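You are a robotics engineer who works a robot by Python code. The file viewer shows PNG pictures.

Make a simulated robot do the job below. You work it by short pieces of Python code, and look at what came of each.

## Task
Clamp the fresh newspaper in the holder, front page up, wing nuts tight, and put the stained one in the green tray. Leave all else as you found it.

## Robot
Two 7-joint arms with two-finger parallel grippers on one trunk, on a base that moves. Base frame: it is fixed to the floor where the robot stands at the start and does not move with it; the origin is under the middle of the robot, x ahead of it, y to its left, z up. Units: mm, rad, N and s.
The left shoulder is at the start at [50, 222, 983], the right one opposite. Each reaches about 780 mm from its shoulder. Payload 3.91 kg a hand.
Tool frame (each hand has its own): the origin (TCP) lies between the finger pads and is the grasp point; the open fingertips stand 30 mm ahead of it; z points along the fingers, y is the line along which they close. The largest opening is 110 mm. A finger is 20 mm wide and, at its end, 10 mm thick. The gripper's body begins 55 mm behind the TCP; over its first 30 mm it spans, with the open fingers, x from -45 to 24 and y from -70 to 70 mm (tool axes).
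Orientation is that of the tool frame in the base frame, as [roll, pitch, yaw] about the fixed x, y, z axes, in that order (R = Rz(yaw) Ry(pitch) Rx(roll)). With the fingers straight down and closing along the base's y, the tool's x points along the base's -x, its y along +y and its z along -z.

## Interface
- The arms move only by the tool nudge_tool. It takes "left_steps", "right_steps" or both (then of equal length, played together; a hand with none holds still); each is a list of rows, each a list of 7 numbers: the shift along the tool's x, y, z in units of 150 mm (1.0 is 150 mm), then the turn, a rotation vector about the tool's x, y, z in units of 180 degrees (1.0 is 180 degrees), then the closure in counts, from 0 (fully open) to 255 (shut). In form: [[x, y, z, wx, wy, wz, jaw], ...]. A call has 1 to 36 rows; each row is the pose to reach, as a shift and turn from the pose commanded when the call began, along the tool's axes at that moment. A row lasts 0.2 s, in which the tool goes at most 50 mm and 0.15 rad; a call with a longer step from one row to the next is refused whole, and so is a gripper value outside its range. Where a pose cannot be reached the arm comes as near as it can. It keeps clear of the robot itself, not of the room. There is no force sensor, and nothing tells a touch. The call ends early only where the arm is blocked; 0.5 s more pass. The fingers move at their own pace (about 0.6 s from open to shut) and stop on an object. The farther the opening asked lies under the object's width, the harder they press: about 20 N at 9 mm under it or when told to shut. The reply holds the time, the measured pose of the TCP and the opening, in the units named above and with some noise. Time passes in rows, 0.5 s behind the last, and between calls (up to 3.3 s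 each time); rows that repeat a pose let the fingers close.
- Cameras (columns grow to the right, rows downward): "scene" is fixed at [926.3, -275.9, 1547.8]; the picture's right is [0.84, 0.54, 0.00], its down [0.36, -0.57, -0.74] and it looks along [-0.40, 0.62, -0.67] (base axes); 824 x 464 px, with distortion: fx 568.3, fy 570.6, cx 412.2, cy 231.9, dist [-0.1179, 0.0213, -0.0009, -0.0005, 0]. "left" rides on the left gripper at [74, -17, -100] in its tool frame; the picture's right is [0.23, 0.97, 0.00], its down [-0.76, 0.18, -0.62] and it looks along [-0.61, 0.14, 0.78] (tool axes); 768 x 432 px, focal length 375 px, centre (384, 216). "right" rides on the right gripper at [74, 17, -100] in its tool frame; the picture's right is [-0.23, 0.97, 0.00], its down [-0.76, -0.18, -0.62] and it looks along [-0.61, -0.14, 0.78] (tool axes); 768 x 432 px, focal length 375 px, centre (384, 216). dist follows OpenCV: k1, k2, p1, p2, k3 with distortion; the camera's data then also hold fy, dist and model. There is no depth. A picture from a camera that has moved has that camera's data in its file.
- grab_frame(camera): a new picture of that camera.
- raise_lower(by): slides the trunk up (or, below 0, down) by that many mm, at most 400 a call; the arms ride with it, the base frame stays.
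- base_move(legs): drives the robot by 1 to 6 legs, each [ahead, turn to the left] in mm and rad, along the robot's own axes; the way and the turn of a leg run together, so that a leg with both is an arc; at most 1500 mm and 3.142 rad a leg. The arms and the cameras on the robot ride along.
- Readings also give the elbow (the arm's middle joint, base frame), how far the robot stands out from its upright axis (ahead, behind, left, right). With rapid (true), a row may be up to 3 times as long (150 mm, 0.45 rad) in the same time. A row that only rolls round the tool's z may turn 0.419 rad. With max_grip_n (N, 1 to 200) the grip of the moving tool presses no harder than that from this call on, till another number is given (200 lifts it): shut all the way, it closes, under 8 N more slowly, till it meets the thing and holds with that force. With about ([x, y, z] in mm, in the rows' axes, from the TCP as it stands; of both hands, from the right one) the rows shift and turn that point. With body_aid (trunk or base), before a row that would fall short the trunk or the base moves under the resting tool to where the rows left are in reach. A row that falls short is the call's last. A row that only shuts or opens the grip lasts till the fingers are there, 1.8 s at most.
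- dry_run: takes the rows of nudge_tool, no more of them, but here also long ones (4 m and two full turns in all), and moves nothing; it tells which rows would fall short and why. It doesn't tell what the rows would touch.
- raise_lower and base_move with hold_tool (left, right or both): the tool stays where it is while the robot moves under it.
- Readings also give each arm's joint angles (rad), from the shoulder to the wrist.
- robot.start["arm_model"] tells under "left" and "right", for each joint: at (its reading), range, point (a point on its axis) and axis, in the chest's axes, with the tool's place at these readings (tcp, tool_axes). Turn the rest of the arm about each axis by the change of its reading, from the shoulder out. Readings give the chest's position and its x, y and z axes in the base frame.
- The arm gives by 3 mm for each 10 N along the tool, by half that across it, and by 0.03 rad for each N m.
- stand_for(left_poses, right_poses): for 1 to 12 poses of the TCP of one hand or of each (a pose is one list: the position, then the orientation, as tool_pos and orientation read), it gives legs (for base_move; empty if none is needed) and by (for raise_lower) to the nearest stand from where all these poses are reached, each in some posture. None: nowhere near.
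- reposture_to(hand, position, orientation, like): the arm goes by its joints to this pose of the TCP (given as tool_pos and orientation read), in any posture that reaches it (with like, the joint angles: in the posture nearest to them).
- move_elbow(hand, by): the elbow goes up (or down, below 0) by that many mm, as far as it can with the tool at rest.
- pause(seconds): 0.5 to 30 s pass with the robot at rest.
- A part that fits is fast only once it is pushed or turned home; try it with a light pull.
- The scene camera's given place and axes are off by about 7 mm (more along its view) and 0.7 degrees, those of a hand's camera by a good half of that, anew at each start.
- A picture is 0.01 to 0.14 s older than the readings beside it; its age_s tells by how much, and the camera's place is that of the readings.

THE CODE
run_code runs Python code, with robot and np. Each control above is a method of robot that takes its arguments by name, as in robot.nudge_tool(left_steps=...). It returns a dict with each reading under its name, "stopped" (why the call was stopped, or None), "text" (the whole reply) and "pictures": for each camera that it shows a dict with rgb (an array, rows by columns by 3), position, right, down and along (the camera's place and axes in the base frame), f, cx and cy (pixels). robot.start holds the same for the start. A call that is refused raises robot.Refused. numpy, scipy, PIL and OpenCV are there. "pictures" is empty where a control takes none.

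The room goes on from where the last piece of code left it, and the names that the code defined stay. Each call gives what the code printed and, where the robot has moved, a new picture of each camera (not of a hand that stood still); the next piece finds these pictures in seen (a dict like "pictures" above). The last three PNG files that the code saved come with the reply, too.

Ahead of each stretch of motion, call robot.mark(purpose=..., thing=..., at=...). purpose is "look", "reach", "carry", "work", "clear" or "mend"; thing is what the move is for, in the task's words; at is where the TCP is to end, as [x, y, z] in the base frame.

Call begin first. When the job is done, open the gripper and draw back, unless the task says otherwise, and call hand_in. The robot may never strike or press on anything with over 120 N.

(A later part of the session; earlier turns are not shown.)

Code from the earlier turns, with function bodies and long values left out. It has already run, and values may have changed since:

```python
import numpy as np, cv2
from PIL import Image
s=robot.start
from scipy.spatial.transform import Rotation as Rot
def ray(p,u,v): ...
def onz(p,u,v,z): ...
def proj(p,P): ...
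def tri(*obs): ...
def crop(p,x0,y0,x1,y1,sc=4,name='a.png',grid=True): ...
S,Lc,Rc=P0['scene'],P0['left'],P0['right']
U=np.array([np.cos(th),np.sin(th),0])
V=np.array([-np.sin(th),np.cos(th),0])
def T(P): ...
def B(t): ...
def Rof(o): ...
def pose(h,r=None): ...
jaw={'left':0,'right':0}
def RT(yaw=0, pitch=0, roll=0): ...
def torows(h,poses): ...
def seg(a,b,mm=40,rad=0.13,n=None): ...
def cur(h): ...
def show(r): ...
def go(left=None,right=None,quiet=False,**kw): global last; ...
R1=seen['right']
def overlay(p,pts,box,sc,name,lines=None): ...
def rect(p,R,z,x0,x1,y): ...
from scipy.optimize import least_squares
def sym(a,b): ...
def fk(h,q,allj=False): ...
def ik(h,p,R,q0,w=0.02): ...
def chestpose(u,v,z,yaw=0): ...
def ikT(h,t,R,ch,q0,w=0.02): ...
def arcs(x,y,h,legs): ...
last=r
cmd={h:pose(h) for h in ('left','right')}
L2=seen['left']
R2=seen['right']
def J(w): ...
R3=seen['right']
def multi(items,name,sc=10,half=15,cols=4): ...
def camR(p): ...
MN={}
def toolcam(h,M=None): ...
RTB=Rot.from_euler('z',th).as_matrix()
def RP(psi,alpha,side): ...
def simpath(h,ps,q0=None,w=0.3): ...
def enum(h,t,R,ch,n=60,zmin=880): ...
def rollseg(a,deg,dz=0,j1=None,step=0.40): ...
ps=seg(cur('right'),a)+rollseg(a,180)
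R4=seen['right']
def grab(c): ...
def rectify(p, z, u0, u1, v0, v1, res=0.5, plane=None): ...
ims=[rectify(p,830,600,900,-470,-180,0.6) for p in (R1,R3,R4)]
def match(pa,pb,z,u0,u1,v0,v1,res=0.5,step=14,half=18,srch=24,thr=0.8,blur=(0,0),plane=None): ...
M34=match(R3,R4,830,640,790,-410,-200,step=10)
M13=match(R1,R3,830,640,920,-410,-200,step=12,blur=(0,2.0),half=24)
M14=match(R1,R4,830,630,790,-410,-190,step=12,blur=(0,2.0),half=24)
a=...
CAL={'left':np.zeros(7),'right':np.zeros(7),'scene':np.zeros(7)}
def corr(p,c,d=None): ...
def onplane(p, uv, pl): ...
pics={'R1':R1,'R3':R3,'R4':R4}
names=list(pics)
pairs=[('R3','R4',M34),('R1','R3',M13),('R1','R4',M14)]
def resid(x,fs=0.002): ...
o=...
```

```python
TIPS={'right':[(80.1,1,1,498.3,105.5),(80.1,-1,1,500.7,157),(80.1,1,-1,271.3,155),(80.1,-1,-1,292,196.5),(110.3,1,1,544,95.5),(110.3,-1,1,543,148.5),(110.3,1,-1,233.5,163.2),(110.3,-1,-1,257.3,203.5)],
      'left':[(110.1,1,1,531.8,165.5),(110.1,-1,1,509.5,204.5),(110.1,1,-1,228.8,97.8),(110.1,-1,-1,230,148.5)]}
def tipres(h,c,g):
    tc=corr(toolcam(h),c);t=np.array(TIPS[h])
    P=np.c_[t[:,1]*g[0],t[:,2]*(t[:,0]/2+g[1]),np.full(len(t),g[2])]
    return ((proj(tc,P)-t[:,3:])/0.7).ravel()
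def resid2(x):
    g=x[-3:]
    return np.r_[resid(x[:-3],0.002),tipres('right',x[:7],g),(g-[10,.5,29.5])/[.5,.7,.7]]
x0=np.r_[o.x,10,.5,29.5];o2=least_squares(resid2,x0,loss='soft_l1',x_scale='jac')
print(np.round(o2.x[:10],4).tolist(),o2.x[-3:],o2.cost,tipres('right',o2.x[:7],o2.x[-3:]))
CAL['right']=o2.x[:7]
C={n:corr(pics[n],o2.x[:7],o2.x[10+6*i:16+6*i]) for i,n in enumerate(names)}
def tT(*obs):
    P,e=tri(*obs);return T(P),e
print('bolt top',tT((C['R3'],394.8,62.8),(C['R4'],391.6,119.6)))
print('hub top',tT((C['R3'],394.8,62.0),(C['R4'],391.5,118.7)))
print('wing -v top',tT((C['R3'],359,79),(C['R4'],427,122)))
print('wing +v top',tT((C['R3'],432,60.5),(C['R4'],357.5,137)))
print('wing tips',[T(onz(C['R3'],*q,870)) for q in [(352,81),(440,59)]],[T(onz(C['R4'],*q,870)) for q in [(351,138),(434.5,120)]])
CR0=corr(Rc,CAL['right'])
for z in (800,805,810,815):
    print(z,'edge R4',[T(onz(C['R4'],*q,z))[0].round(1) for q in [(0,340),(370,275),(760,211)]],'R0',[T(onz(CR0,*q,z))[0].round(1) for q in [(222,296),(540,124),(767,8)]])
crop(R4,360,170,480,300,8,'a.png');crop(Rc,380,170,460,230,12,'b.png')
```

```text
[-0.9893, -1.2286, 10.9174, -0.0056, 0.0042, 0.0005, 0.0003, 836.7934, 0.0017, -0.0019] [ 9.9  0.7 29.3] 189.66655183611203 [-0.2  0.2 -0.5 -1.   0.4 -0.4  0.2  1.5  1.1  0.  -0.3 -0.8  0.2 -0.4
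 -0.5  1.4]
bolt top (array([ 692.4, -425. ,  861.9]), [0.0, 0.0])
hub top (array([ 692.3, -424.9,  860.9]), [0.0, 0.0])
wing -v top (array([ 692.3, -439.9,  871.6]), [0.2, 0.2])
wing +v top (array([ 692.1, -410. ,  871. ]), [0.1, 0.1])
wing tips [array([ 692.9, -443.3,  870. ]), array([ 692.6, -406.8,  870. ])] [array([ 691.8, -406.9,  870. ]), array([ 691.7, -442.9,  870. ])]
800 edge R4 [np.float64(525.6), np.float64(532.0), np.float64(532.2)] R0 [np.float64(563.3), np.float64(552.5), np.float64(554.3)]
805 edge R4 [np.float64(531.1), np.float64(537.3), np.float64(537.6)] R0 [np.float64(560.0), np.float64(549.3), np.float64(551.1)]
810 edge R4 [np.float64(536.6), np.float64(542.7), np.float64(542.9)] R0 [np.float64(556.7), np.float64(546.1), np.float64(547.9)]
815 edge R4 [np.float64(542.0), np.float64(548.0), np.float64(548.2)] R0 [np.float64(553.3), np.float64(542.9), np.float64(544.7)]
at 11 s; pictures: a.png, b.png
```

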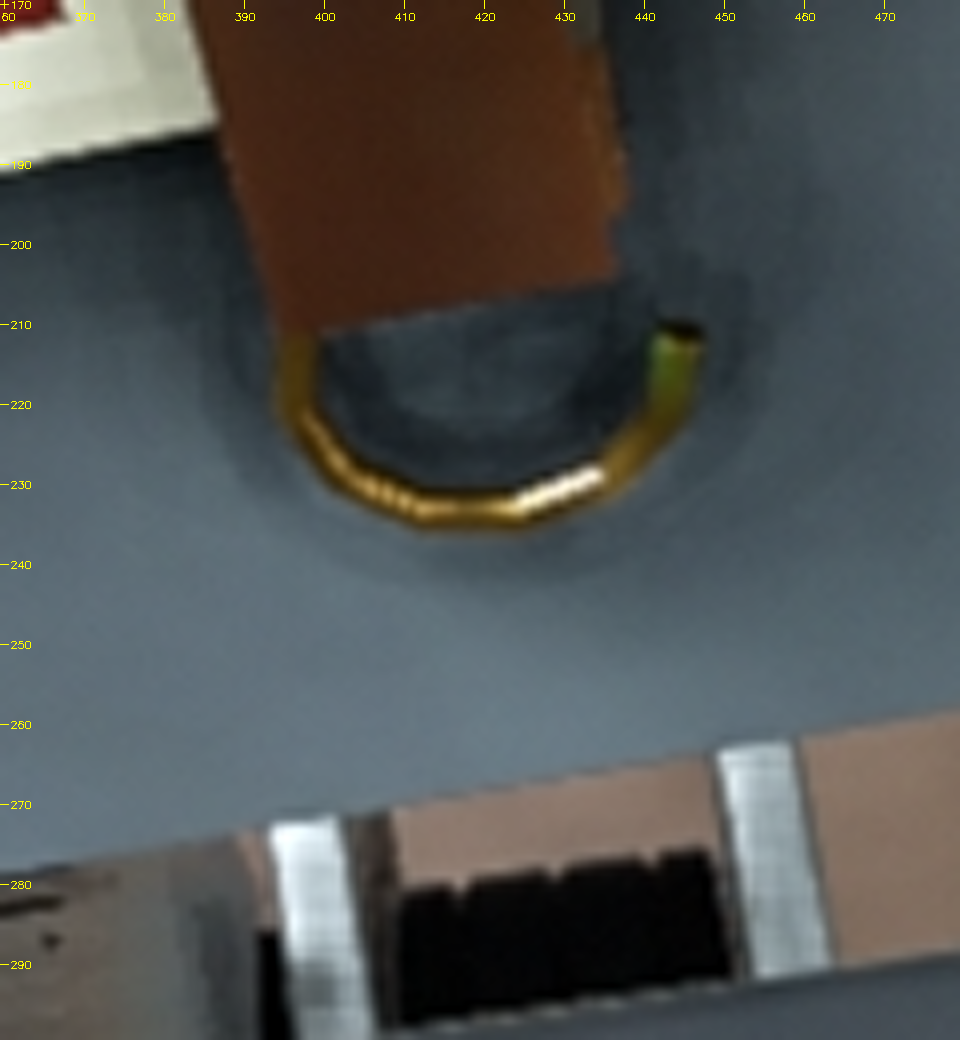

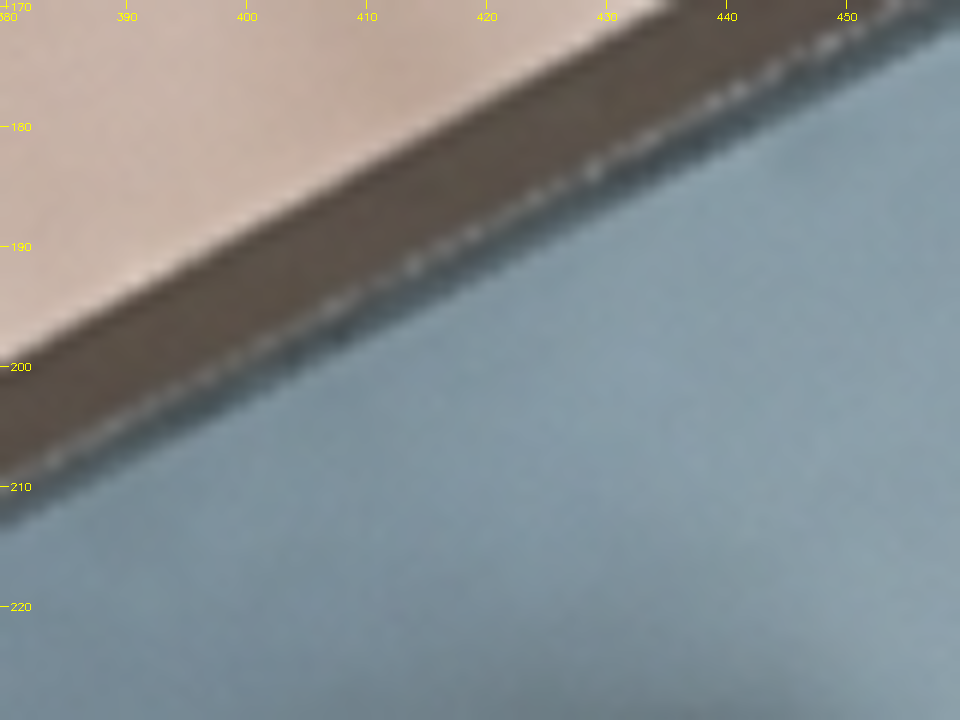

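```python
p,R=pose('left');print('left MN now',R.T@(L2['position']-p),R.T@(grab('left')['position']-p))
def toolfrom(pic,h):
    R=camR(pic)@MN[h][1].T;return np.array(pic['position'])-R@MN[h][0],R
def perr(h,pic=None):
    pic=pic or grab(h);p,R=toolfrom(pic,h);print(h,'by camera data',T(p),'err',T(p-cmd[h][0]),np.round(Rot.from_matrix(cmd[h][1].T@R).as_rotvec(),4).tolist());return p,R
perr('right',R3);perr('right',R4)
N1=np.array([692.3,-424.9]);ZG=886.
a=(B([N1[0]-1.0,N1[1]+0.3,ZG+0.5]),RT(0,0,180),J(50))
robot.mark(purpose='reach',thing='near wing nut',at=a[0].tolist())
r=go(right=seg(cur('right'),a,mm=14));perr('right')
```

```text
left MN now [  73.8  -16.  -100. ] [  73.6  -16.  -100. ]
right by camera data [ 710.3 -433.4  933.4] err [ 18.3 -10.4   8.4] [-0.0025, 0.0039, -3.1406]
right by camera data [ 694.3 -423.   924.3] err [ 2.3 -0.  -0.7] [0.001, 0.0013, 0.0028]
t 11.6 stopped None
left T [ 754.3   29.9 1057.8] err [0.  0.1 0.1] rot [0.0, 0.0, 0.0] w 110.1 q [-0.154, 2.285, 0.571, 1.705, 2.332, -1.758, 0.476] elb [ 501.3  150.5 1184.1]
right T [ 692.  -424.1  887.1] err [0.7 0.5 0.6] rot [0.001, 0.0, 0.002] w 49.9 q [2.498, 0.637, -2.182, 2.264, -0.97, 1.185, 1.25] elb [ 590.2 -678.7 1172.7]
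right by camera data [ 694.8 -426.   887.1] err [ 3.5 -1.4  0.6] [0.0002, 0.0007, 0.0002]
at 12 s; pictures: scene, right
```

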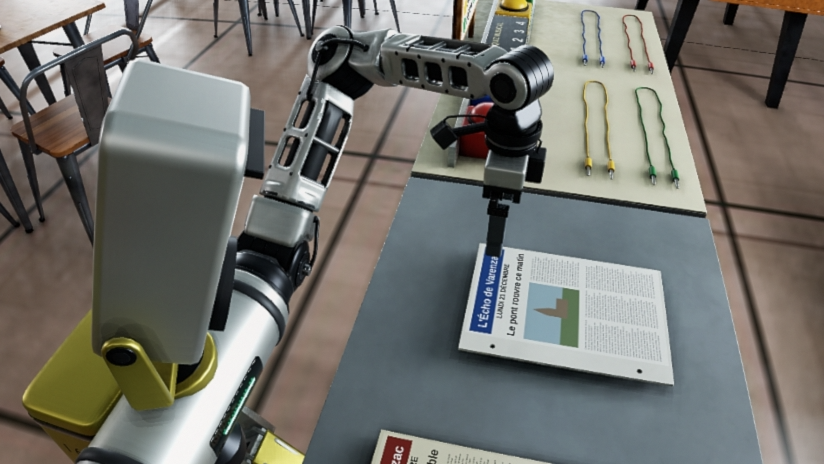

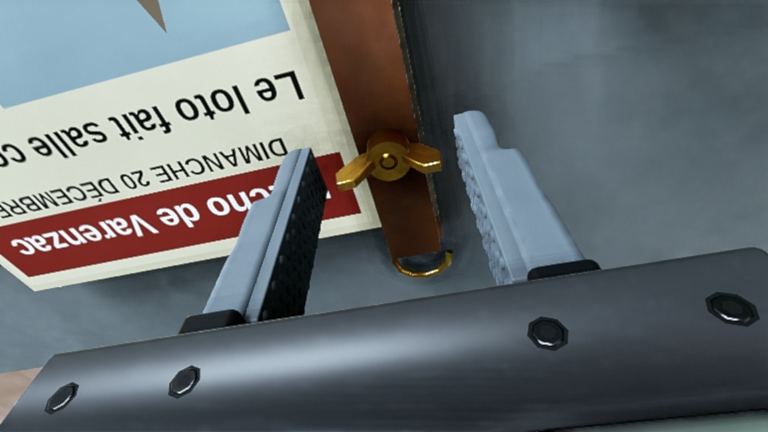

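```python
R5=seen['right']
TC=corr(toolcam('right'),CAL['right'])
def intool(h,u,v,z):
    return onz(corr(toolcam(h),CAL[h]),u,v,z)
crop(R5,325,110,465,210,9,'a.png')
print(proj(TC,[[0,0,25],[0,0,26]]))
print(T(R5['position']),T(grab('right')['position']))
p,R=pose('right');print(R.T@(R5['position']-p),MN['right'][0])
M45=match(corr(R4,CAL['right']),corr(R5,CAL['right']),836.8,640,770,-405,-250,step=8)
a=np.array([m[2] for m in M45]);print(len(a),np.median(a,0),a.std(0))
```

```text
[[386.4 161.6]
 [386.4 160.1]]
[ 767.9 -442.8  988. ] [ 767.9 -442.8  988. ]
[  75.9   18.5 -100.9] [  73.2   16.7 -100.8]
117 [ 697.  -316.     1.8   -1.     1. ] [22.3 39.   0.3  2.6  0. ]
at 12 s; pictures: a.png
```

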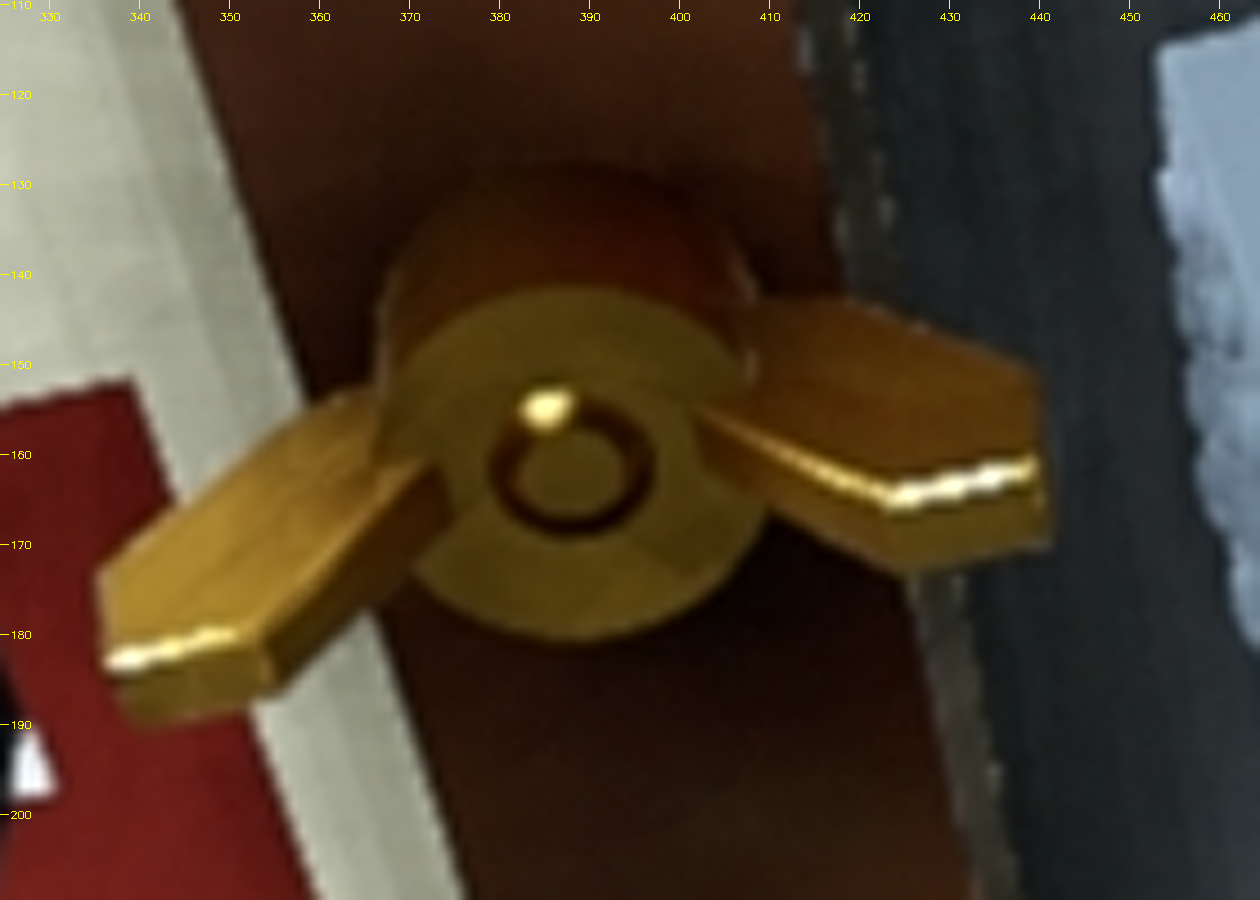

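```python
def posed(pic,h,p=None,R=None):
    if p is None: p,R=pose(h)
    q=dict(pic);Rm=R@MN[h][1];q.update(position=p+R@MN[h][0],right=Rm[:,0],down=Rm[:,1],along=Rm[:,2],tool=(p,R),hand=h);return q
def rv(x): return Rot.from_rotvec(x).as_matrix()
Q={'R0':posed(Rc,'right',*pose('right',s)),'L0':posed(Lc,'left',*pose('left',s)),
   'R1':posed(R1,'right',np.array([472.0,-110.8,1102.0]),Rof([3.14,0.523,3.052])),
   'R2':posed(R2,'right',np.array([946.7,-89.0,1101.5]),Rof([3.14,0.525,-2.906])),
   'L2':posed(L2,'left',np.array([698.6,286.0,1057.7]),Rof([3.142,0.001,-2.818])),
   'R3':posed(R3,'right',B([709.7,-433.7,933.9]),RT(0,0)@rv([-0.005,-0.003,0.004])),
   'R4':posed(R4,'right',B([693.3,-423.6,923.1]),RT(0,0,180)@rv([0.001,0.001,0.006])),
   'R5':posed(R5,'right')}
def snap(h,name):
    Q[name]=posed(grab(h),h);return Q[name]
def cc(name): return corr(Q[name],CAL[Q[name]['hand']])
p,R,j=cur('right');a=(p+B([0.2,-0.7,0]),R,J(24))
robot.mark(purpose='work',thing='near wing nut',at=a[0].tolist())
r=go(right=[a,a,a])
r=go(right=rollseg(a,-8,step=0.08))
snap('right','R6')
M=match(cc('R5'),cc('R6'),836.8,640,770,-405,-250,step=8)
a=np.array([m[2] for m in M]);print(len(a),np.median(a,0),a.std(0))
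```

```text
t 12.5 stopped None
left T [ 754.4   29.9 1057.8] err [0.1 0.1 0.1] rot [0.0, 0.0, 0.0] w 110.1 q [-0.154, 2.285, 0.571, 1.705, 2.332, -1.758, 0.476] elb [ 501.3  150.5 1184.1]
right T [ 692.3 -424.3  887. ] err [0.8 1.  0.5] rot [0.001, 0.0, 0.002] w 36.6 q [2.496, 0.637, -2.183, 2.262, -0.972, 1.185, 1.25] elb [ 590.2 -678.7 1172.7]
t 13.3 stopped None
left T [ 754.    29.9 1057.8] err [-0.3  0.1  0.1] rot [0.0, 0.0, 0.0] w 110.1 q [-0.154, 2.285, 0.571, 1.705, 2.332, -1.758, 0.476] elb [ 501.3  150.5 1184.1]
right T [ 692.4 -424.2  887. ] err [0.9 1.1 0.5] rot [-0.001, -0.0, 0.003] w 36.6 q [2.487, 0.641, -2.173, 2.26, -0.977, 1.192, 1.114] elb [ 594.6 -677.7 1170.7]
90 [ 705.  -336.     0.2    0.4    1. ] [20.3 37.2  0.1  2.4  0. ]
at 13 s; pictures: scene, right
```

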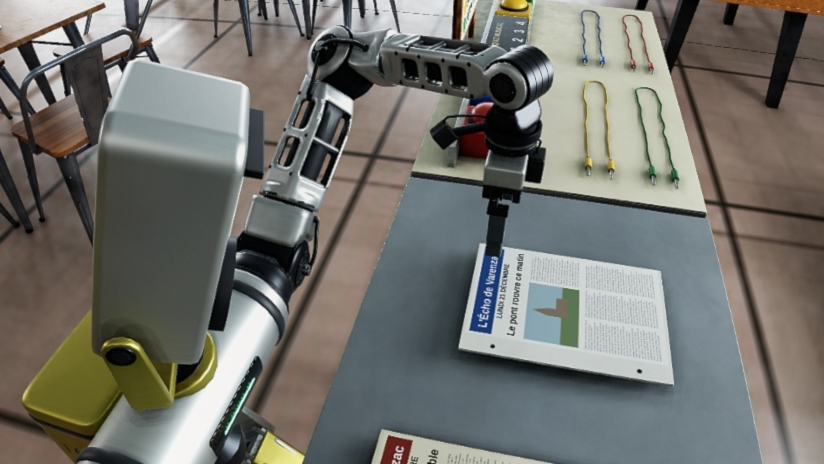

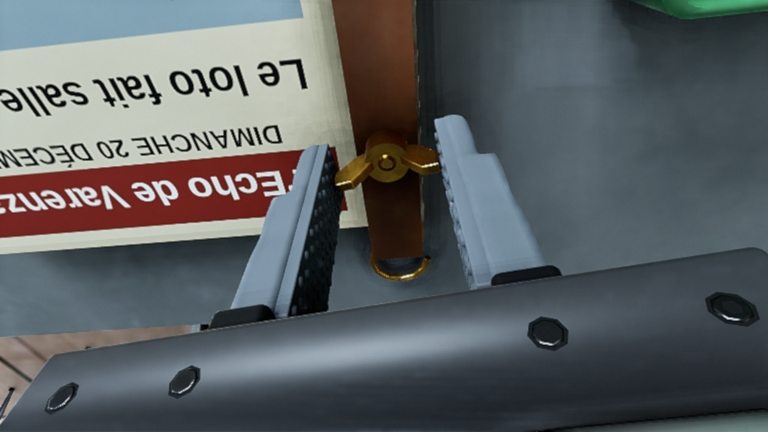

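```python
def show(r,hs=('right',)):
    for h in hs:
        p,R=pose(h,r)
        print('t',r['time'],r['stopped'],h,'T',T(p),'err',T(p-cmd[h][0]),'rot',np.round(Rot.from_matrix(cmd[h][1].T@R).as_rotvec(),3).tolist(),'w',r[h+'_gripper_width'],'q',r[h+'_joint angles'],'elb',T(r[h+'_elbow']))
def go(left=None,right=None,quiet=False,**kw):
    global last
    a={}
    if left and right:
        n=max(len(left),len(right));left=left+[left[-1]]*(n-len(left));right=right+[right[-1]]*(n-len(right))
    if left:a['left_steps']=torows('left',left)
    if right:a['right_steps']=torows('right',right)
    r=robot.nudge_tool(**a,**kw);last=r;hs=[]
    for h,ps in (('left',left),('right',right)):
        if ps: cmd[h]=(ps[-1][0].copy(),ps[-1][1].copy());jaw[h]=ps[-1][2];hs.append(h)
    if not quiet or r['stopped']: show(r,hs)
    if r['stopped'] or 'short' in r['text']: print(r['text']); raise RuntimeError('stopped')
    return r
try:
    r=go(right=rollseg(cur('right'),-172,dz=0.5,step=0.3))
except robot.Refused as e:
    print(e)
    r=go(right=rollseg(cur('right'),-172,step=0.3))
snap('right','R7')
crop(Q['R7'],325,110,465,210,9,'a.png')
```

```text
t 15.9 None right T [ 691.6 -425.8  887.5] err [ 0.1 -0.5  0.5] rot [0.001, 0.001, -0.008] w 36.6 q [2.101, 0.766, -1.758, 2.26, -1.157, 1.484, -1.738] elb [ 629.3 -704.5 1094.9]
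at 16 s; pictures: scene, right, a.png
```

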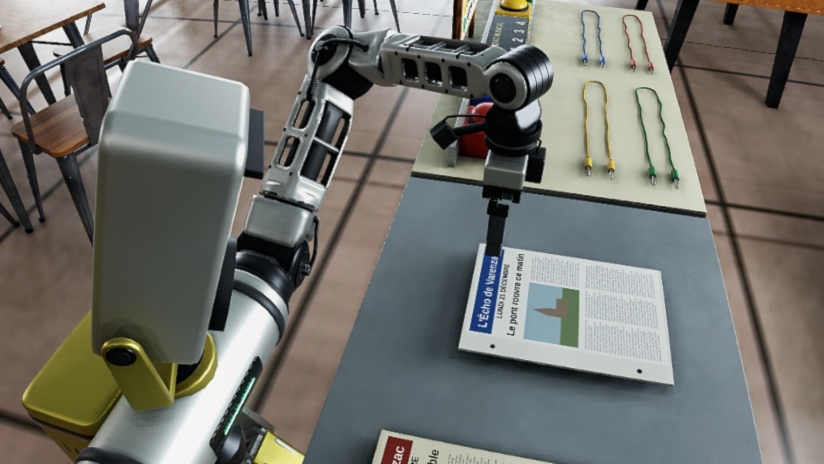

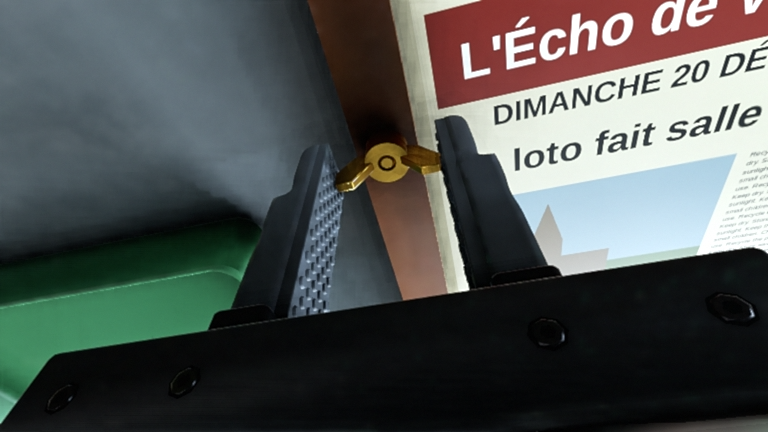

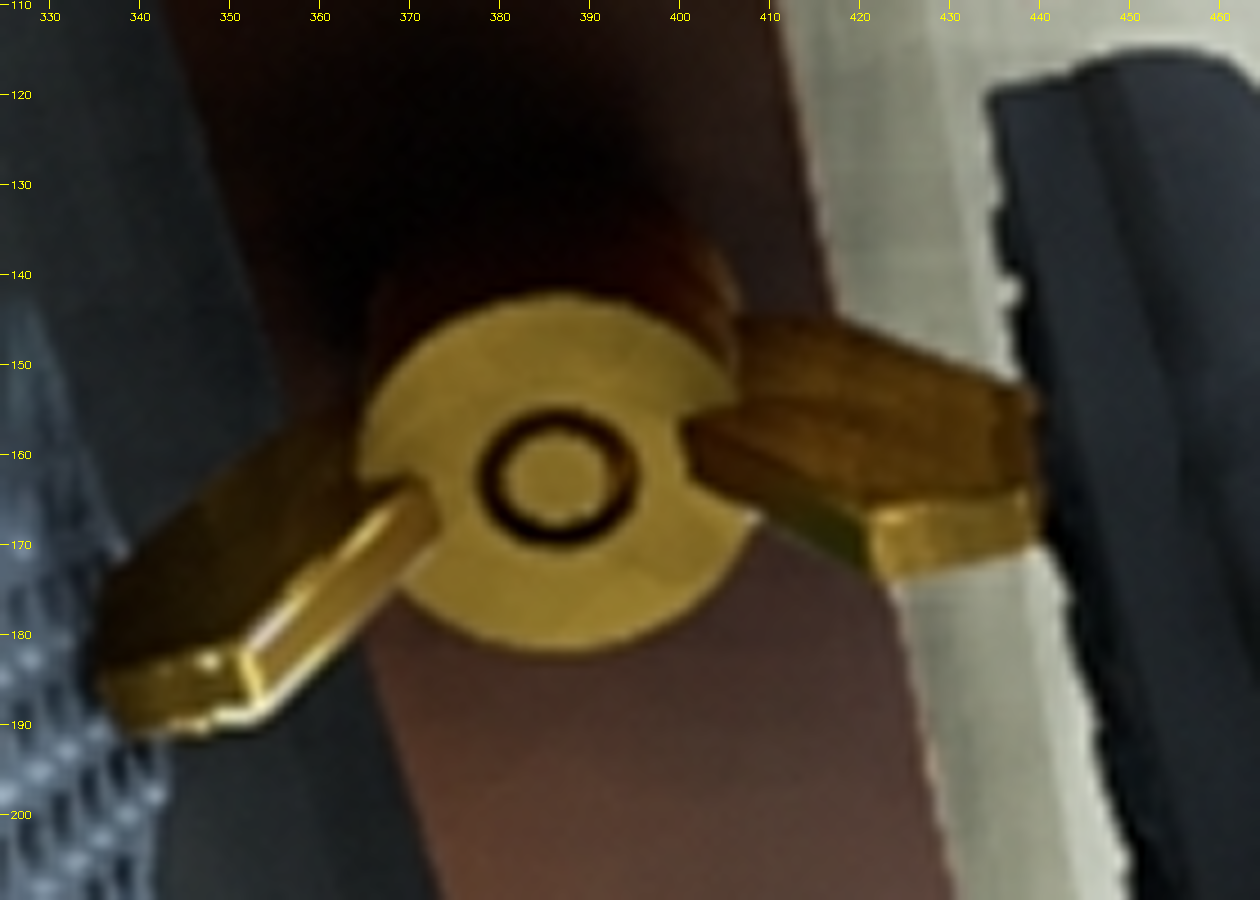

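```python
ZP=836.8
def mm(a,b,**k):
    M=match(cc(a),cc(b),ZP,635,900,-405,-200,**k)
    d=np.array([m[2][2:4] for m in M]);med=np.median(d,0)
    return [m for m,x in zip(M,d) if np.linalg.norm(x-med)<2.5]
pairs=[('R3','R4',mm('R3','R4',step=10)),('R1','R3',mm('R1','R3',step=12,blur=(0,2.0),half=24)),('R1','R4',mm('R1','R4',step=12,blur=(0,2.0),half=24)),
       ('R4','R5',mm('R4','R5',step=12)),('R5','R6',mm('R5','R6',step=12)),('R5','R7',mm('R5','R7',step=8)),('R3','R7',mm('R3','R7',step=8))]
print([len(p[2]) for p in pairs])
names=['R1','R3','R4','R5','R6','R7'];pics=Q
TIPS['right']+=[(36.6,1,1,434,119.5)]
def resid(x,fs=0.002):
    c=x[:7];pl=x[7:10];C={n:corr(pics[n],c,x[10+6*i:16+6*i]) for i,n in enumerate(names)}
    r=[]
    for a,b,M in pairs:
        Pt=onplane(C[b],np.array([m[1] for m in M]),pl)
        r.append(((proj(C[a],Pt@RTB.T)-np.array([m[0] for m in M]))/0.7).ravel())
    r.append(c/[3,3,5,.006,.006,.006,fs]);r.append([pl[1]/.02,pl[2]/.03])
    r.append((x[10:].reshape(-1,6)/[.4,.4,.4,.0015,.0015,.0015]).ravel())
    return np.concatenate(r)
x0=np.r_[CAL['right'],ZP,0,0,np.zeros(6*len(names)),10,.5,29.5];o2=least_squares(resid2,x0,loss='soft_l1',x_scale='jac')
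print(np.round(o2.x[:10],4).tolist(),o2.x[-3:],o2.cost,tipres('right',o2.x[:7],o2.x[-3:]));print(np.round(o2.x[10:-3],3).reshape(-1,6).tolist())
CAL['right']=o2.x[:7];PL=o2.x[7:10]
C={n:corr(pics[n],o2.x[:7],o2.x[10+6*i:16+6*i]) for i,n in enumerate(names)}
def ring(p,u,v,r0,rad=3):
    # centre of the dark ring on the nut
    g=cv2.cvtColor(p['rgb'],cv2.COLOR_RGB2GRAY).astype(np.float32)
    from scipy.ndimage import map_coordinates as mc
    from scipy.optimize import minimize
    t=np.linspace(0,2*np.pi,40,endpoint=False)
    def f(x):
        s=lambda k:np.log(10+mc(g,[x[1]+k*x[3]*np.sin(t),x[0]+k*x[2]*np.cos(t)],order=1))
        return np.mean(s(1)-.5*s(.6)-.5*s(1.4))
    best=min(((f([u+a,v+b,r0,r0*.88]),u+a,v+b) for a in np.arange(-rad,rad+.1,1) for b in np.arange(-rad,rad+.1,1)))
    return minimize(f,[best[1],best[2],r0,r0*.88],method='Nelder-Mead',options=dict(initial_simplex=np.array([best[1],best[2],r0,r0*.88])+np.vstack([np.zeros(4),np.eye(4)*.6]))).x
RG={n:ring(Q[n],*g) for n,g in {'R3':(394.8,62.6,6.8),'R4':(391.6,119.3,6.5),'R5':(388.2,161.5,8),'R6':(387,161.5,8),'R7':(386.5,162.7,8)}.items()}
print({k:np.round(v,2).tolist() for k,v in RG.items()})
P,e=tT(*[(C[n],*RG[n][:2]) for n in ('R3','R4','R5')]);print(np.round(P,2).tolist(),e);N1=P[:2]
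def zon(c,uv,N):
    o,d=ray(c,*uv);o=T(o);d=T(d);t=(N[0]-o[0])/d[0];return np.round(o+t*d,2).tolist()
for n in RG: print(n,zon(C[n],RG[n][:2],N1))
```

```text
[39, 39, 98, 57, 39, 59, 48]
[-0.9712, -0.9986, 11.1144, -0.0035, 0.0047, -0.0012, 0.0004, 837.002, 0.0005, -0.0019] [ 9.9  0.7 29.4] 34.291268628015246 [-0.2  0.3 -0.6 -0.9  0.2 -0.8 -0.2  1.2  1.1  0.3 -0.3 -0.6 -0.  -0.8
 -0.9  1.  -0.4  0.1]
[[0.025, 0.133, 0.002, 0.0, -0.0, 0.001], [0.463, -0.053, -0.005, -0.0, -0.001, 0.001], [-0.316, 0.336, 1.07, 0.001, 0.001, 0.0], [0.079, -0.396, -0.164, -0.001, -0.0, 0.0], [0.091, -0.834, -0.162, -0.001, -0.0, 0.001], [-0.311, 0.497, -0.071, 0.001, 0.001, -0.002]]
{'R3': [394.83, 62.95, 6.24, 6.37], 'R4': [391.89, 119.72, 6.19, 5.3], 'R5': [388.26, 162.4, 7.74, 5.67], 'R6': [386.62, 163.6, 7.71, 5.67], 'R7': [386.51, 162.69, 7.61, 6.39]}
[691.7, -425.28, 862.38] [0.1, 0.1, 0.0]
R3 [691.7, -425.2, 862.42]
R4 [691.7, -425.35, 862.35]
R5 [691.7, -425.31, 862.42]
R6 [691.7, -425.24, 862.4]
R7 [691.7, -425.27, 862.53]
at 16 s; pictures: none, as the robot has not moved
```

```python
def ease(n):
    # trapezoid profile, fractions after each row
    w=np.ones(n);w[0]=w[-1]=0.5;return np.cumsum(w)/w.sum()
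def rollto(a,p1,deg,j1=None,n=None):
    p0,R0,j0=a;j1=j0 if j1 is None else j1
    n=n or int(np.ceil(abs(np.radians(deg))/0.40))+1
    return [(p0+(p1-p0)*t,R0@Rot.from_euler('z',np.radians(deg)*t).as_matrix(),j0+(j1-j0)*t) for t in ease(n)]
def unscrew(N,zg,rise,deg=180):
    p,R,j=cur('right');o=(p,R,J(48));pg=B([N[0],N[1],zg])
    back=rollto(o,pg,deg);g=(pg,back[-1][1],J(24))
    ps=[o]+back+[back[-1],g]+rollto(g,pg+[0,0,rise],-deg)
    return go(right=ps)
def relpose(name,ref,z=None,box=(640,800,-405,-250),**k):
    # camera of 'name', shifted so that the paper print agrees with camera 'ref'
    c=cc(name);M=match(ref,c,ZP,*box,step=8,**k)
    d=np.array([m[2][2:4] for m in M]);med=np.median(d,0);M=[m for m,x in zip(M,d) if np.linalg.norm(x-med)<2.5]
    Pt=onplane(ref,np.array([m[0] for m in M]),PL)@RTB.T;uv=np.array([m[1] for m in M])
    f=lambda x:np.r_[((proj(corr(c,np.zeros(7),x),Pt)-uv)/.5).ravel(),x/[3,3,3,.002,.002,.004]]
    x=least_squares(f,np.zeros(6),loss='soft_l1').x
    return corr(c,np.zeros(7),x),x,len(M)
REF1=C['R7']
def gauge(name,ref,N,box=(640,800,-405,-250)):
    snap('right',name);c,x,n=relpose(name,ref,box=box);rg=ring(Q[name],386.5,162.5,7.6,rad=4)
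    print(name,'ring',np.round(rg,2).tolist(),'nut',zon(c,rg[:2],N),'shift',T(x[:3]),np.round(x[3:],4).tolist(),n)
NC1=np.array([691.4,-425.1])
r=unscrew(NC1,887.0,2.0);gauge('R8',REF1,N1)
crop(Q['R8'],325,110,465,210,9,'a.png')
```

```text
t 21.5 None right T [ 692.6 -425.6  888.3] err [ 1.2 -0.5 -0.7] rot [0.003, 0.001, 0.0] w 36.6 q [2.089, 0.768, -1.737, 2.26, -1.159, 1.497, -1.724] elb [ 627.2 -707.9 1094.2]
R8 ring [385.62, 160.23, 7.62, 6.47] nut [691.7, -425.22, 862.64] shift [-0.1 -0.2 -1.6] [0.0069, -0.0007, -0.001] 106
at 21 s; pictures: scene, a.png
```

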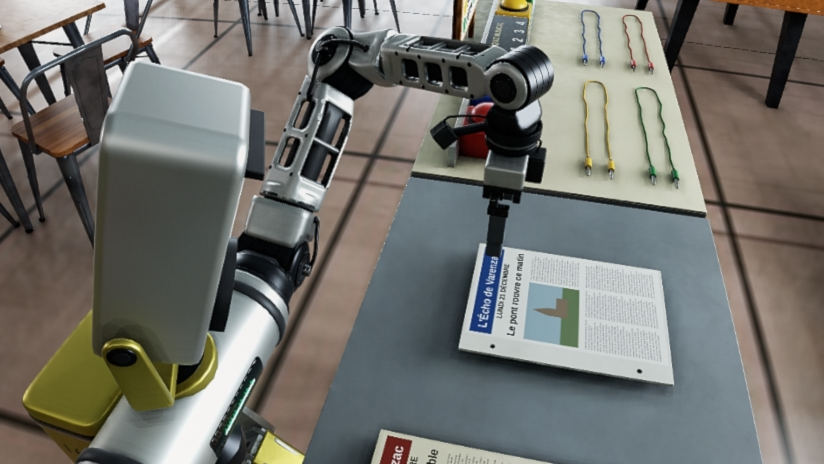

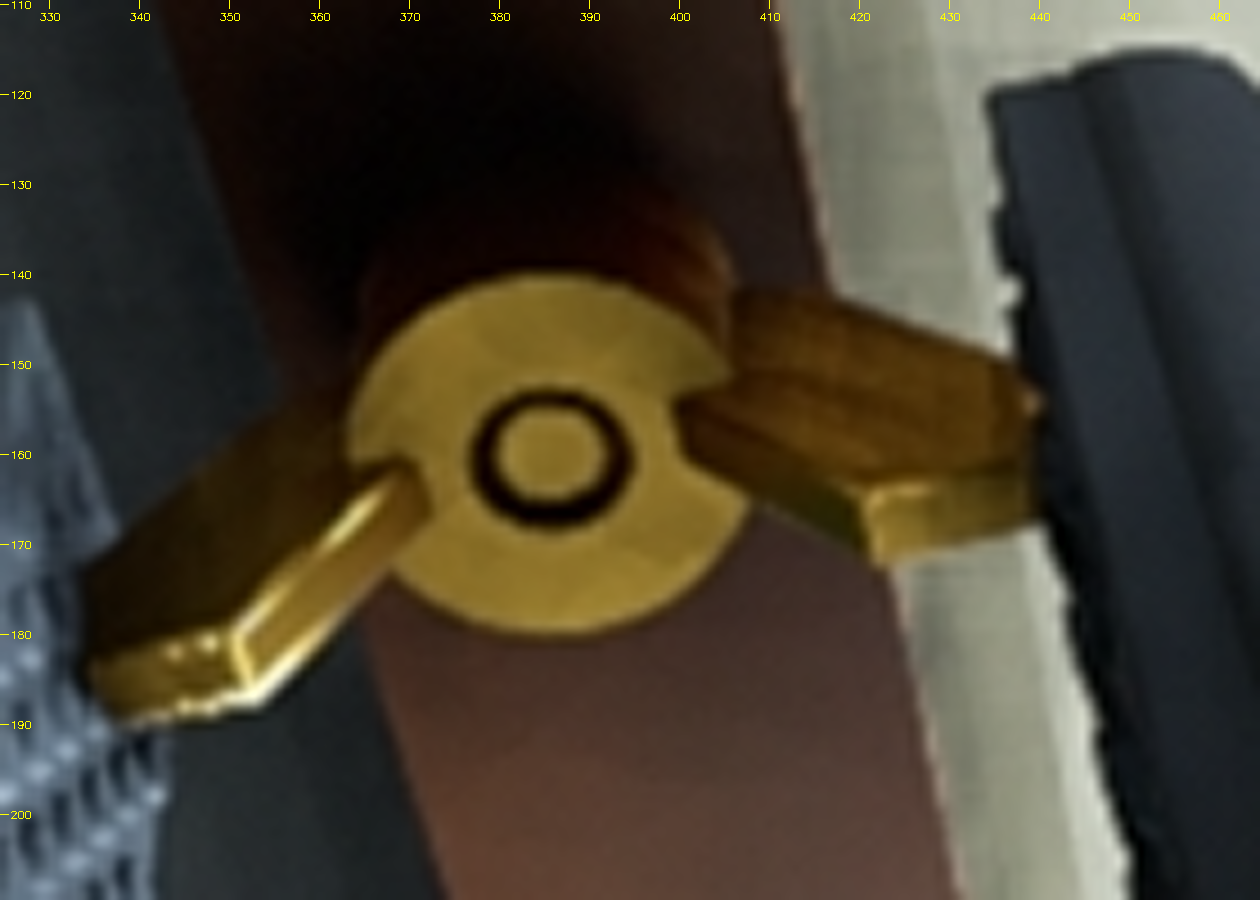

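```python
def flow(a,b,x0,y0,x1,y1,mode=cv2.MOTION_TRANSLATION):
    A=cv2.cvtColor(a['rgb'],cv2.COLOR_RGB2GRAY).astype(np.float32);Bm=cv2.cvtColor(b['rgb'],cv2.COLOR_RGB2GRAY).astype(np.float32)
    W=np.array([[1,0,x0],[0,1,y0]],np.float32)
    cc_,W=cv2.findTransformECC(A[y0:y1,x0:x1],Bm,W,mode,(3,100,1e-6),None,3)
    return np.round([W[0,2]-x0,W[1,2]-y0,cc_],2).tolist()
for nm,bx in {'nut':(360,140,412,185),'banner corner':(432,90,470,112),'LE':(455,30,520,85),'DIM':(490,85,560,128),'20DE':(680,40,760,85),'salle':(670,100,760,140),'steeple':(535,200,570,255),'tray':(215,205,262,262),'finger':(440,112,480,160)}.items():
    try: print(nm,flow(Q['R7'],Q['R8'],*bx))
    except Exception as e: print(nm,'fail')
print(proj(cc('R8'),[onz(cc('R7'),240,215,850),onz(cc('R7'),445,105,837),onz(cc('R7'),720,60,837),onz(cc('R7'),386,162,862)])-[[240,215],[445,105],[720,60],[386,162]])
print('scene',flow(S,seen['scene'],365,420,450,462))
Image.fromarray(Q['R8']['rgb']).save('a.png')
```

```text
nut [-0.81, -2.24, 0.99]
banner corner [-0.75, -3.66, 1.0]
LE [-0.66, -4.66, 0.99]
DIM [0.12, -4.27, 0.99]
20DE [2.31, -6.5, 0.99]
salle [2.32, -5.51, 0.99]
steeple [-0.02, -0.74, 0.98]
tray [0.83, -0.78, 0.98]
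finger [0.02, -0.03, 1.0]
[[ 0.3 -2.1]
 [-0.9 -3.6]
 [ 0.6 -6.1]
 [-0.9 -3.5]]
scene [-0.24, -0.3, 1.0]
at 21 s; pictures: a.png
```

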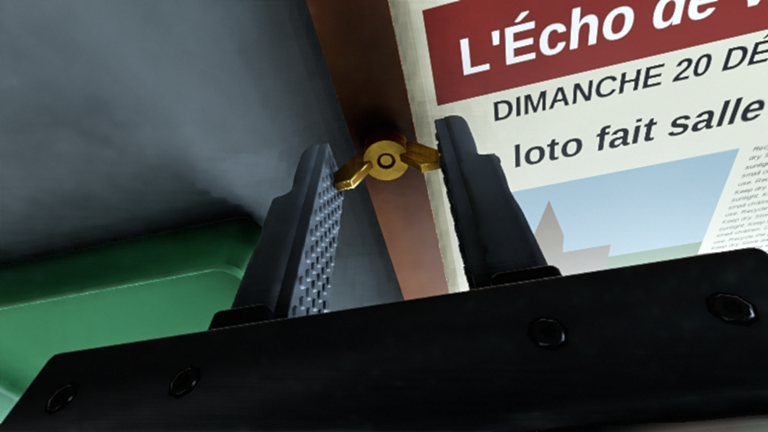

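```python
def rise(a,b,bx=(432,88,470,112),z=837):
    fn=flow(Q[a],Q[b],360,140,412,185);fb=flow(Q[a],Q[b],*bx)
    cxy=[(bx[0]+bx[2])/2,(bx[1]+bx[3])/2]
    pr=proj(cc(b),[onz(cc(a),386,162,863),onz(cc(a),*cxy,z)])-[[386,162],cxy]
    d=((fn[1]-pr[0,1])-(fb[1]-pr[1,1]))/1.5
    print(a,b,'nut',fn,'ref',fb,'pred',np.round(pr,2).tolist(),'rise',round(d,2));return d,fn[2]
rise('R7','R8')
prev='R8';zg=887.5;nst=2
for k in range(2):
    r=unscrew(NC1,zg,2.5);nst+=1;nm='Rn1_%d'%nst;snap('right',nm)
    d,cf=rise(prev,nm);prev=nm;zg+=0.75
    if d>1.5 or d<0.2 or cf<0.9 or abs(r['right_gripper_width']-36.6)>1: break
print(nst)
crop(Q[prev],325,110,465,210,9,'a.png');Image.fromarray(Q[prev]['rgb']).save('b.png')
```

```text
R7 R8 nut [-0.81, -2.24, 0.99] ref [-0.75, -3.66, 1.0] pred [[-0.96, -3.51], [-0.92, -3.7]] rise 0.82
t 26.9 None right T [ 692.9 -424.8  890.6] err [1.5 0.3 0.6] rot [-0.003, -0.005, 0.0] w 36.6 q [2.096, 0.77, -1.744, 2.26, -1.159, 1.491, -1.728] elb [ 626.8 -705.6 1094.6]
R8 Rn1_3 nut [1.02, 3.8, 0.97] ref [-0.03, 2.8, 1.0] pred [[-2.97, -3.83], [-3.86, -3.23]] rise 1.06
t 32.2 None right T [ 692.4 -424.2  888.9] err [ 1.   0.9 -1.9] rot [-0.003, -0.003, 0.0] w 36.6 q [2.079, 0.77, -1.726, 2.26, -1.164, 1.501, -1.719] elb [ 631.3 -707.6 1089.8]
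Rn1_3 Rn1_4 nut [-1.5, -6.97, 0.98] ref [-0.7, -6.49, 1.0] pred [[-1.25, 4.1], [-0.74, 3.49]] rise -0.73
4
at 32 s; pictures: scene, a.png, b.png
```

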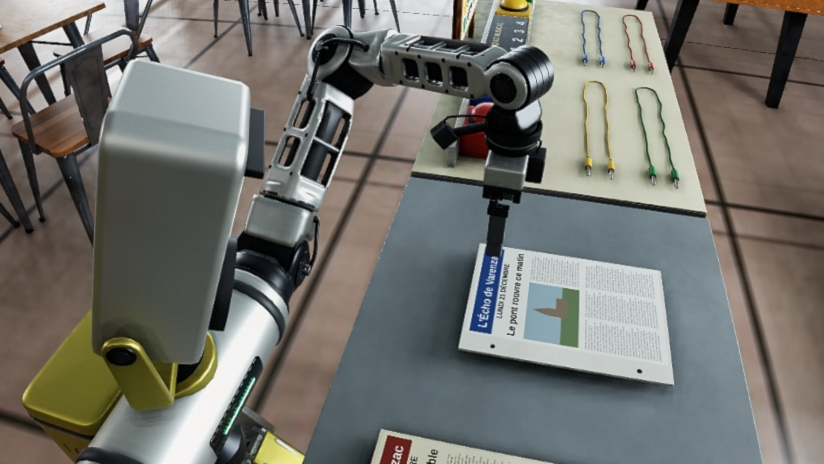

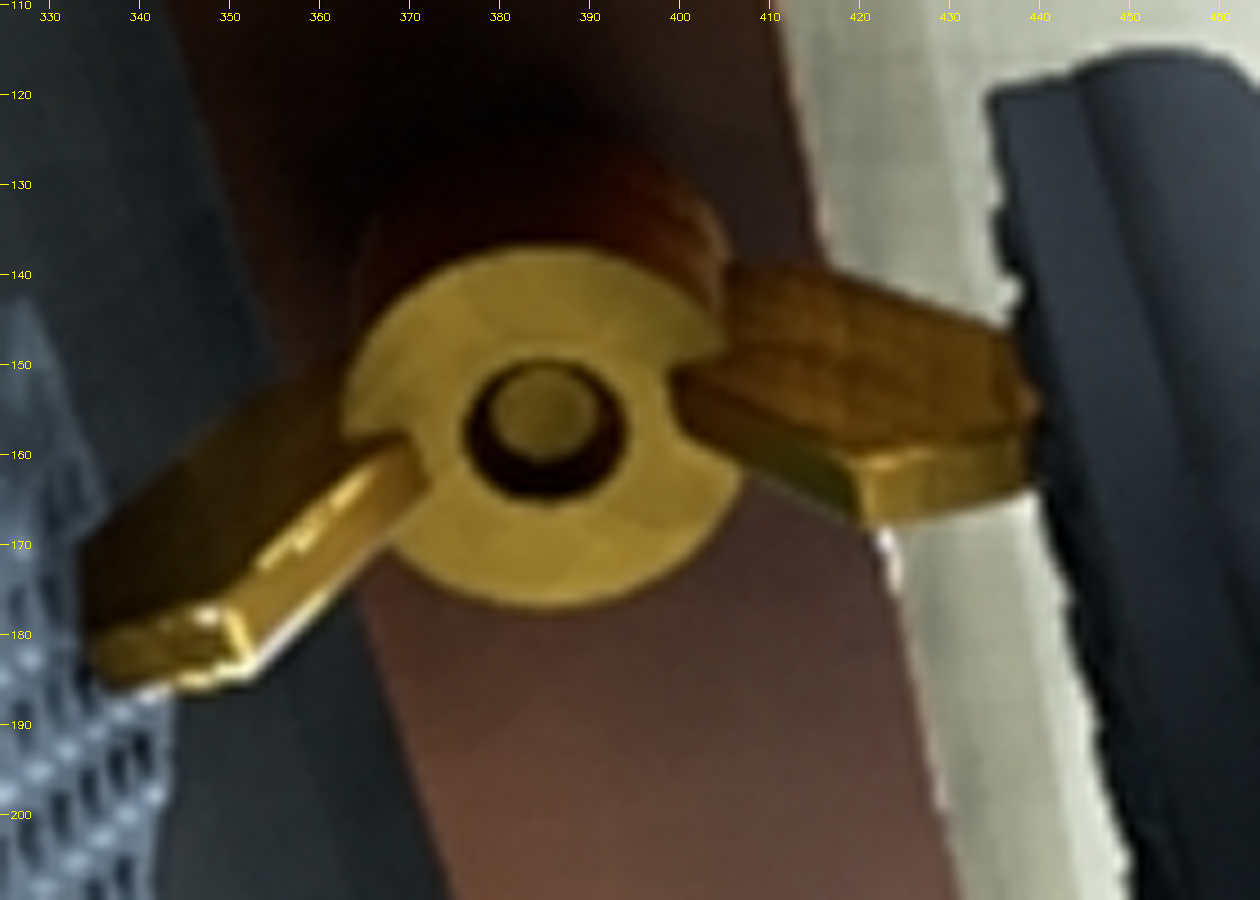

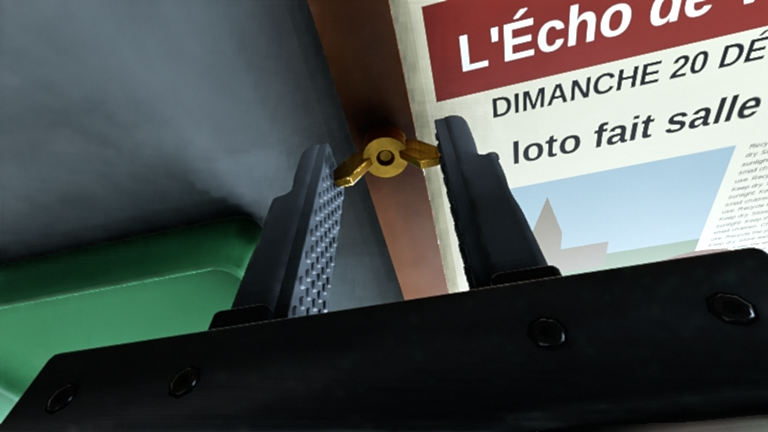

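```python
sq=['R7','R8','Rn1_3','Rn1_4']
for a,b in zip(sq[:-1],sq[1:]):
    print(a,b,'tray',flow(Q[a],Q[b],200,200,262,275),'pred',proj(cc(b),[onz(cc(a),235,235,840)])-[235,235],'20DE',flow(Q[a],Q[b],680,40,760,85),'pred',proj(cc(b),[onz(cc(a),720,60,837)])-[720,60])
print('scene',flow(S,seen['scene'],365,420,450,462),flow(S,seen['scene'],470,440,560,462))
g=grab('right');print(toolfrom(g,'right')[0]@RTB)
tiles=[cv2.resize(Q[n]['rgb'][120:200,345:430],None,fx=4.5,fy=4.5,interpolation=cv2.INTER_CUBIC) for n in sq]
Image.fromarray(np.hstack(tiles)).save('a.png')
```

```text
R7 R8 tray [0.63, -0.78, 0.98] pred [[ 0.7 -1.9]] 20DE [2.31, -6.5, 0.99] pred [[ 0.6 -6.1]]
R8 Rn1_3 tray [0.73, -2.63, 0.99] pred [[-1.3 -3.2]] 20DE [-3.09, 2.44, 0.99] pred [[-8.3 -3.4]]
Rn1_3 Rn1_4 tray [-0.59, 1.2, 0.98] pred [[-1.6  3.5]] 20DE [-0.33, -5.24, 1.0] pred [[0.9 3.5]]
scene [-0.26, -0.54, 1.0] [-0.2, -0.59, 1.0]
[ 693.2 -425.1  888.7]
at 32 s; pictures: a.png
```

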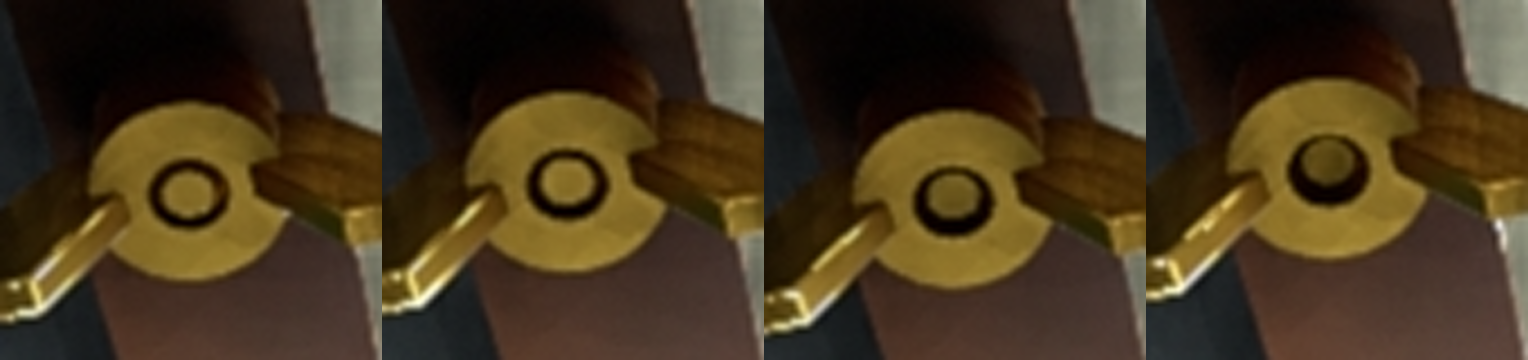

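```python
from scipy.ndimage import map_coordinates as mc
def hubc(p,u=385.5,v=158,rad=8):
    # centre of the hub's bright top disc (upper and lower arcs)
    g=p['rgb'].astype(np.float32)[...,1]
    t=np.radians(np.r_[np.arange(40,141,8),np.arange(215,326,8)])
    def f(x):
        s=lambda k:np.log(20+mc(g,[x[1]+(20*x[2]+k)*np.sin(t),x[0]+(22.3*x[2]+k)*np.cos(t)],order=1))
        return np.mean(s(1.2)-s(-1.2))
    b=min((f([u+a,v+c,1]),u+a,v+c) for a in np.arange(-4,4.1,1) for c in np.arange(-rad,rad+.1,1))
    from scipy.optimize import minimize
    x0=np.array([b[1],b[2],1.]);return minimize(f,x0,method='Nelder-Mead',options=dict(initial_simplex=x0+np.vstack([np.zeros(3),np.diag([.5,.5,.02])]))).x
def studgap(n):
    p=Q[n];c=hubc(p);g=p['rgb'].astype(np.float32)[...,1]
    ys=np.arange(-10,10.01,.1);pr=np.mean([mc(g,[c[1]+ys,np.full_like(ys,c[0]+d)],order=3) for d in (-1,0,1)],0)
    lp=np.log(pr.clip(0)+15);d=np.gradient(lp);m=(ys>-7.5)&(ys<7)
    e=ys[m][np.argmin(d[m]*(1+0.02*ys[m]))];print(n,'hub',np.round(c,2).tolist(),'stud lower edge',round(e,1));return e,c
def tiles(ns,name='a.png',box=(345,115,430,200),sc=4):
    t=[cv2.resize(Q[n]['rgb'][box[1]:box[3],box[0]:box[2]],None,fx=sc,fy=sc,interpolation=cv2.INTER_CUBIC) for n in ns]
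    t=[(255*(x/255.)**0.7).astype(np.uint8) for x in t]
    Image.fromarray(np.hstack(t)).save(name)
for n in sq: e0,c=studgap(n)
NC1=np.array([691.0,-425.1]);zg=887.5
for k in range(3):
    r=unscrew(NC1,zg,2.2);nst+=1;nm='Rn1_%d'%nst;snap('right',nm);sq.append(nm)
    e,c=studgap(nm);zg+=0.5
    if abs(e0-e-0.75)>0.9 or abs(r['right_gripper_width']-36.6)>1: break
    e0=e
tiles(sq[-4:]);Image.fromarray(Q[sq[-1]]['rgb']).save('b.png')
```

```text
R7 hub [386.25, 162.12, 1.0] stud lower edge 6.5
R8 hub [385.41, 159.94, 1.01] stud lower edge 6.0
Rn1_3 hub [386.23, 163.87, 1.0] stud lower edge 4.8
Rn1_4 hub [384.97, 156.88, 1.01] stud lower edge 4.3
t 37.7 None right T [ 692.5 -424.4  889. ] err [ 1.5  0.7 -0.7] rot [0.001, -0.002, -0.005] w 36.6 q [2.08, 0.768, -1.726, 2.258, -1.162, 1.504, -1.723] elb [ 628.8 -705.3 1090.8]
Rn1_5 hub [386.71, 165.32, 1.0] stud lower edge 3.1
t 42.9 None right T [ 691.2 -424.3  889.5] err [ 0.2  0.8 -0.7] rot [0.002, -0.0, -0.001] w 36.6 q [2.089, 0.768, -1.733, 2.258, -1.157, 1.501, -1.724] elb [ 629.2 -705.3 1091.3]
Rn1_6 hub [385.06, 160.74, 1.02] stud lower edge 2.0
t 48.1 None right T [ 692.7 -423.9  888.9] err [ 1.7  1.2 -1.8] rot [0.002, 0.004, 0.001] w 36.6 q [2.077, 0.766, -1.724, 2.258, -1.159, 1.504, -1.717] elb [ 631.4 -704.5 1092.4]
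Rn1_7 hub [387.05, 167.0, 0.99] stud lower edge -6.5
at 48 s; pictures: scene, a.png, b.png
```

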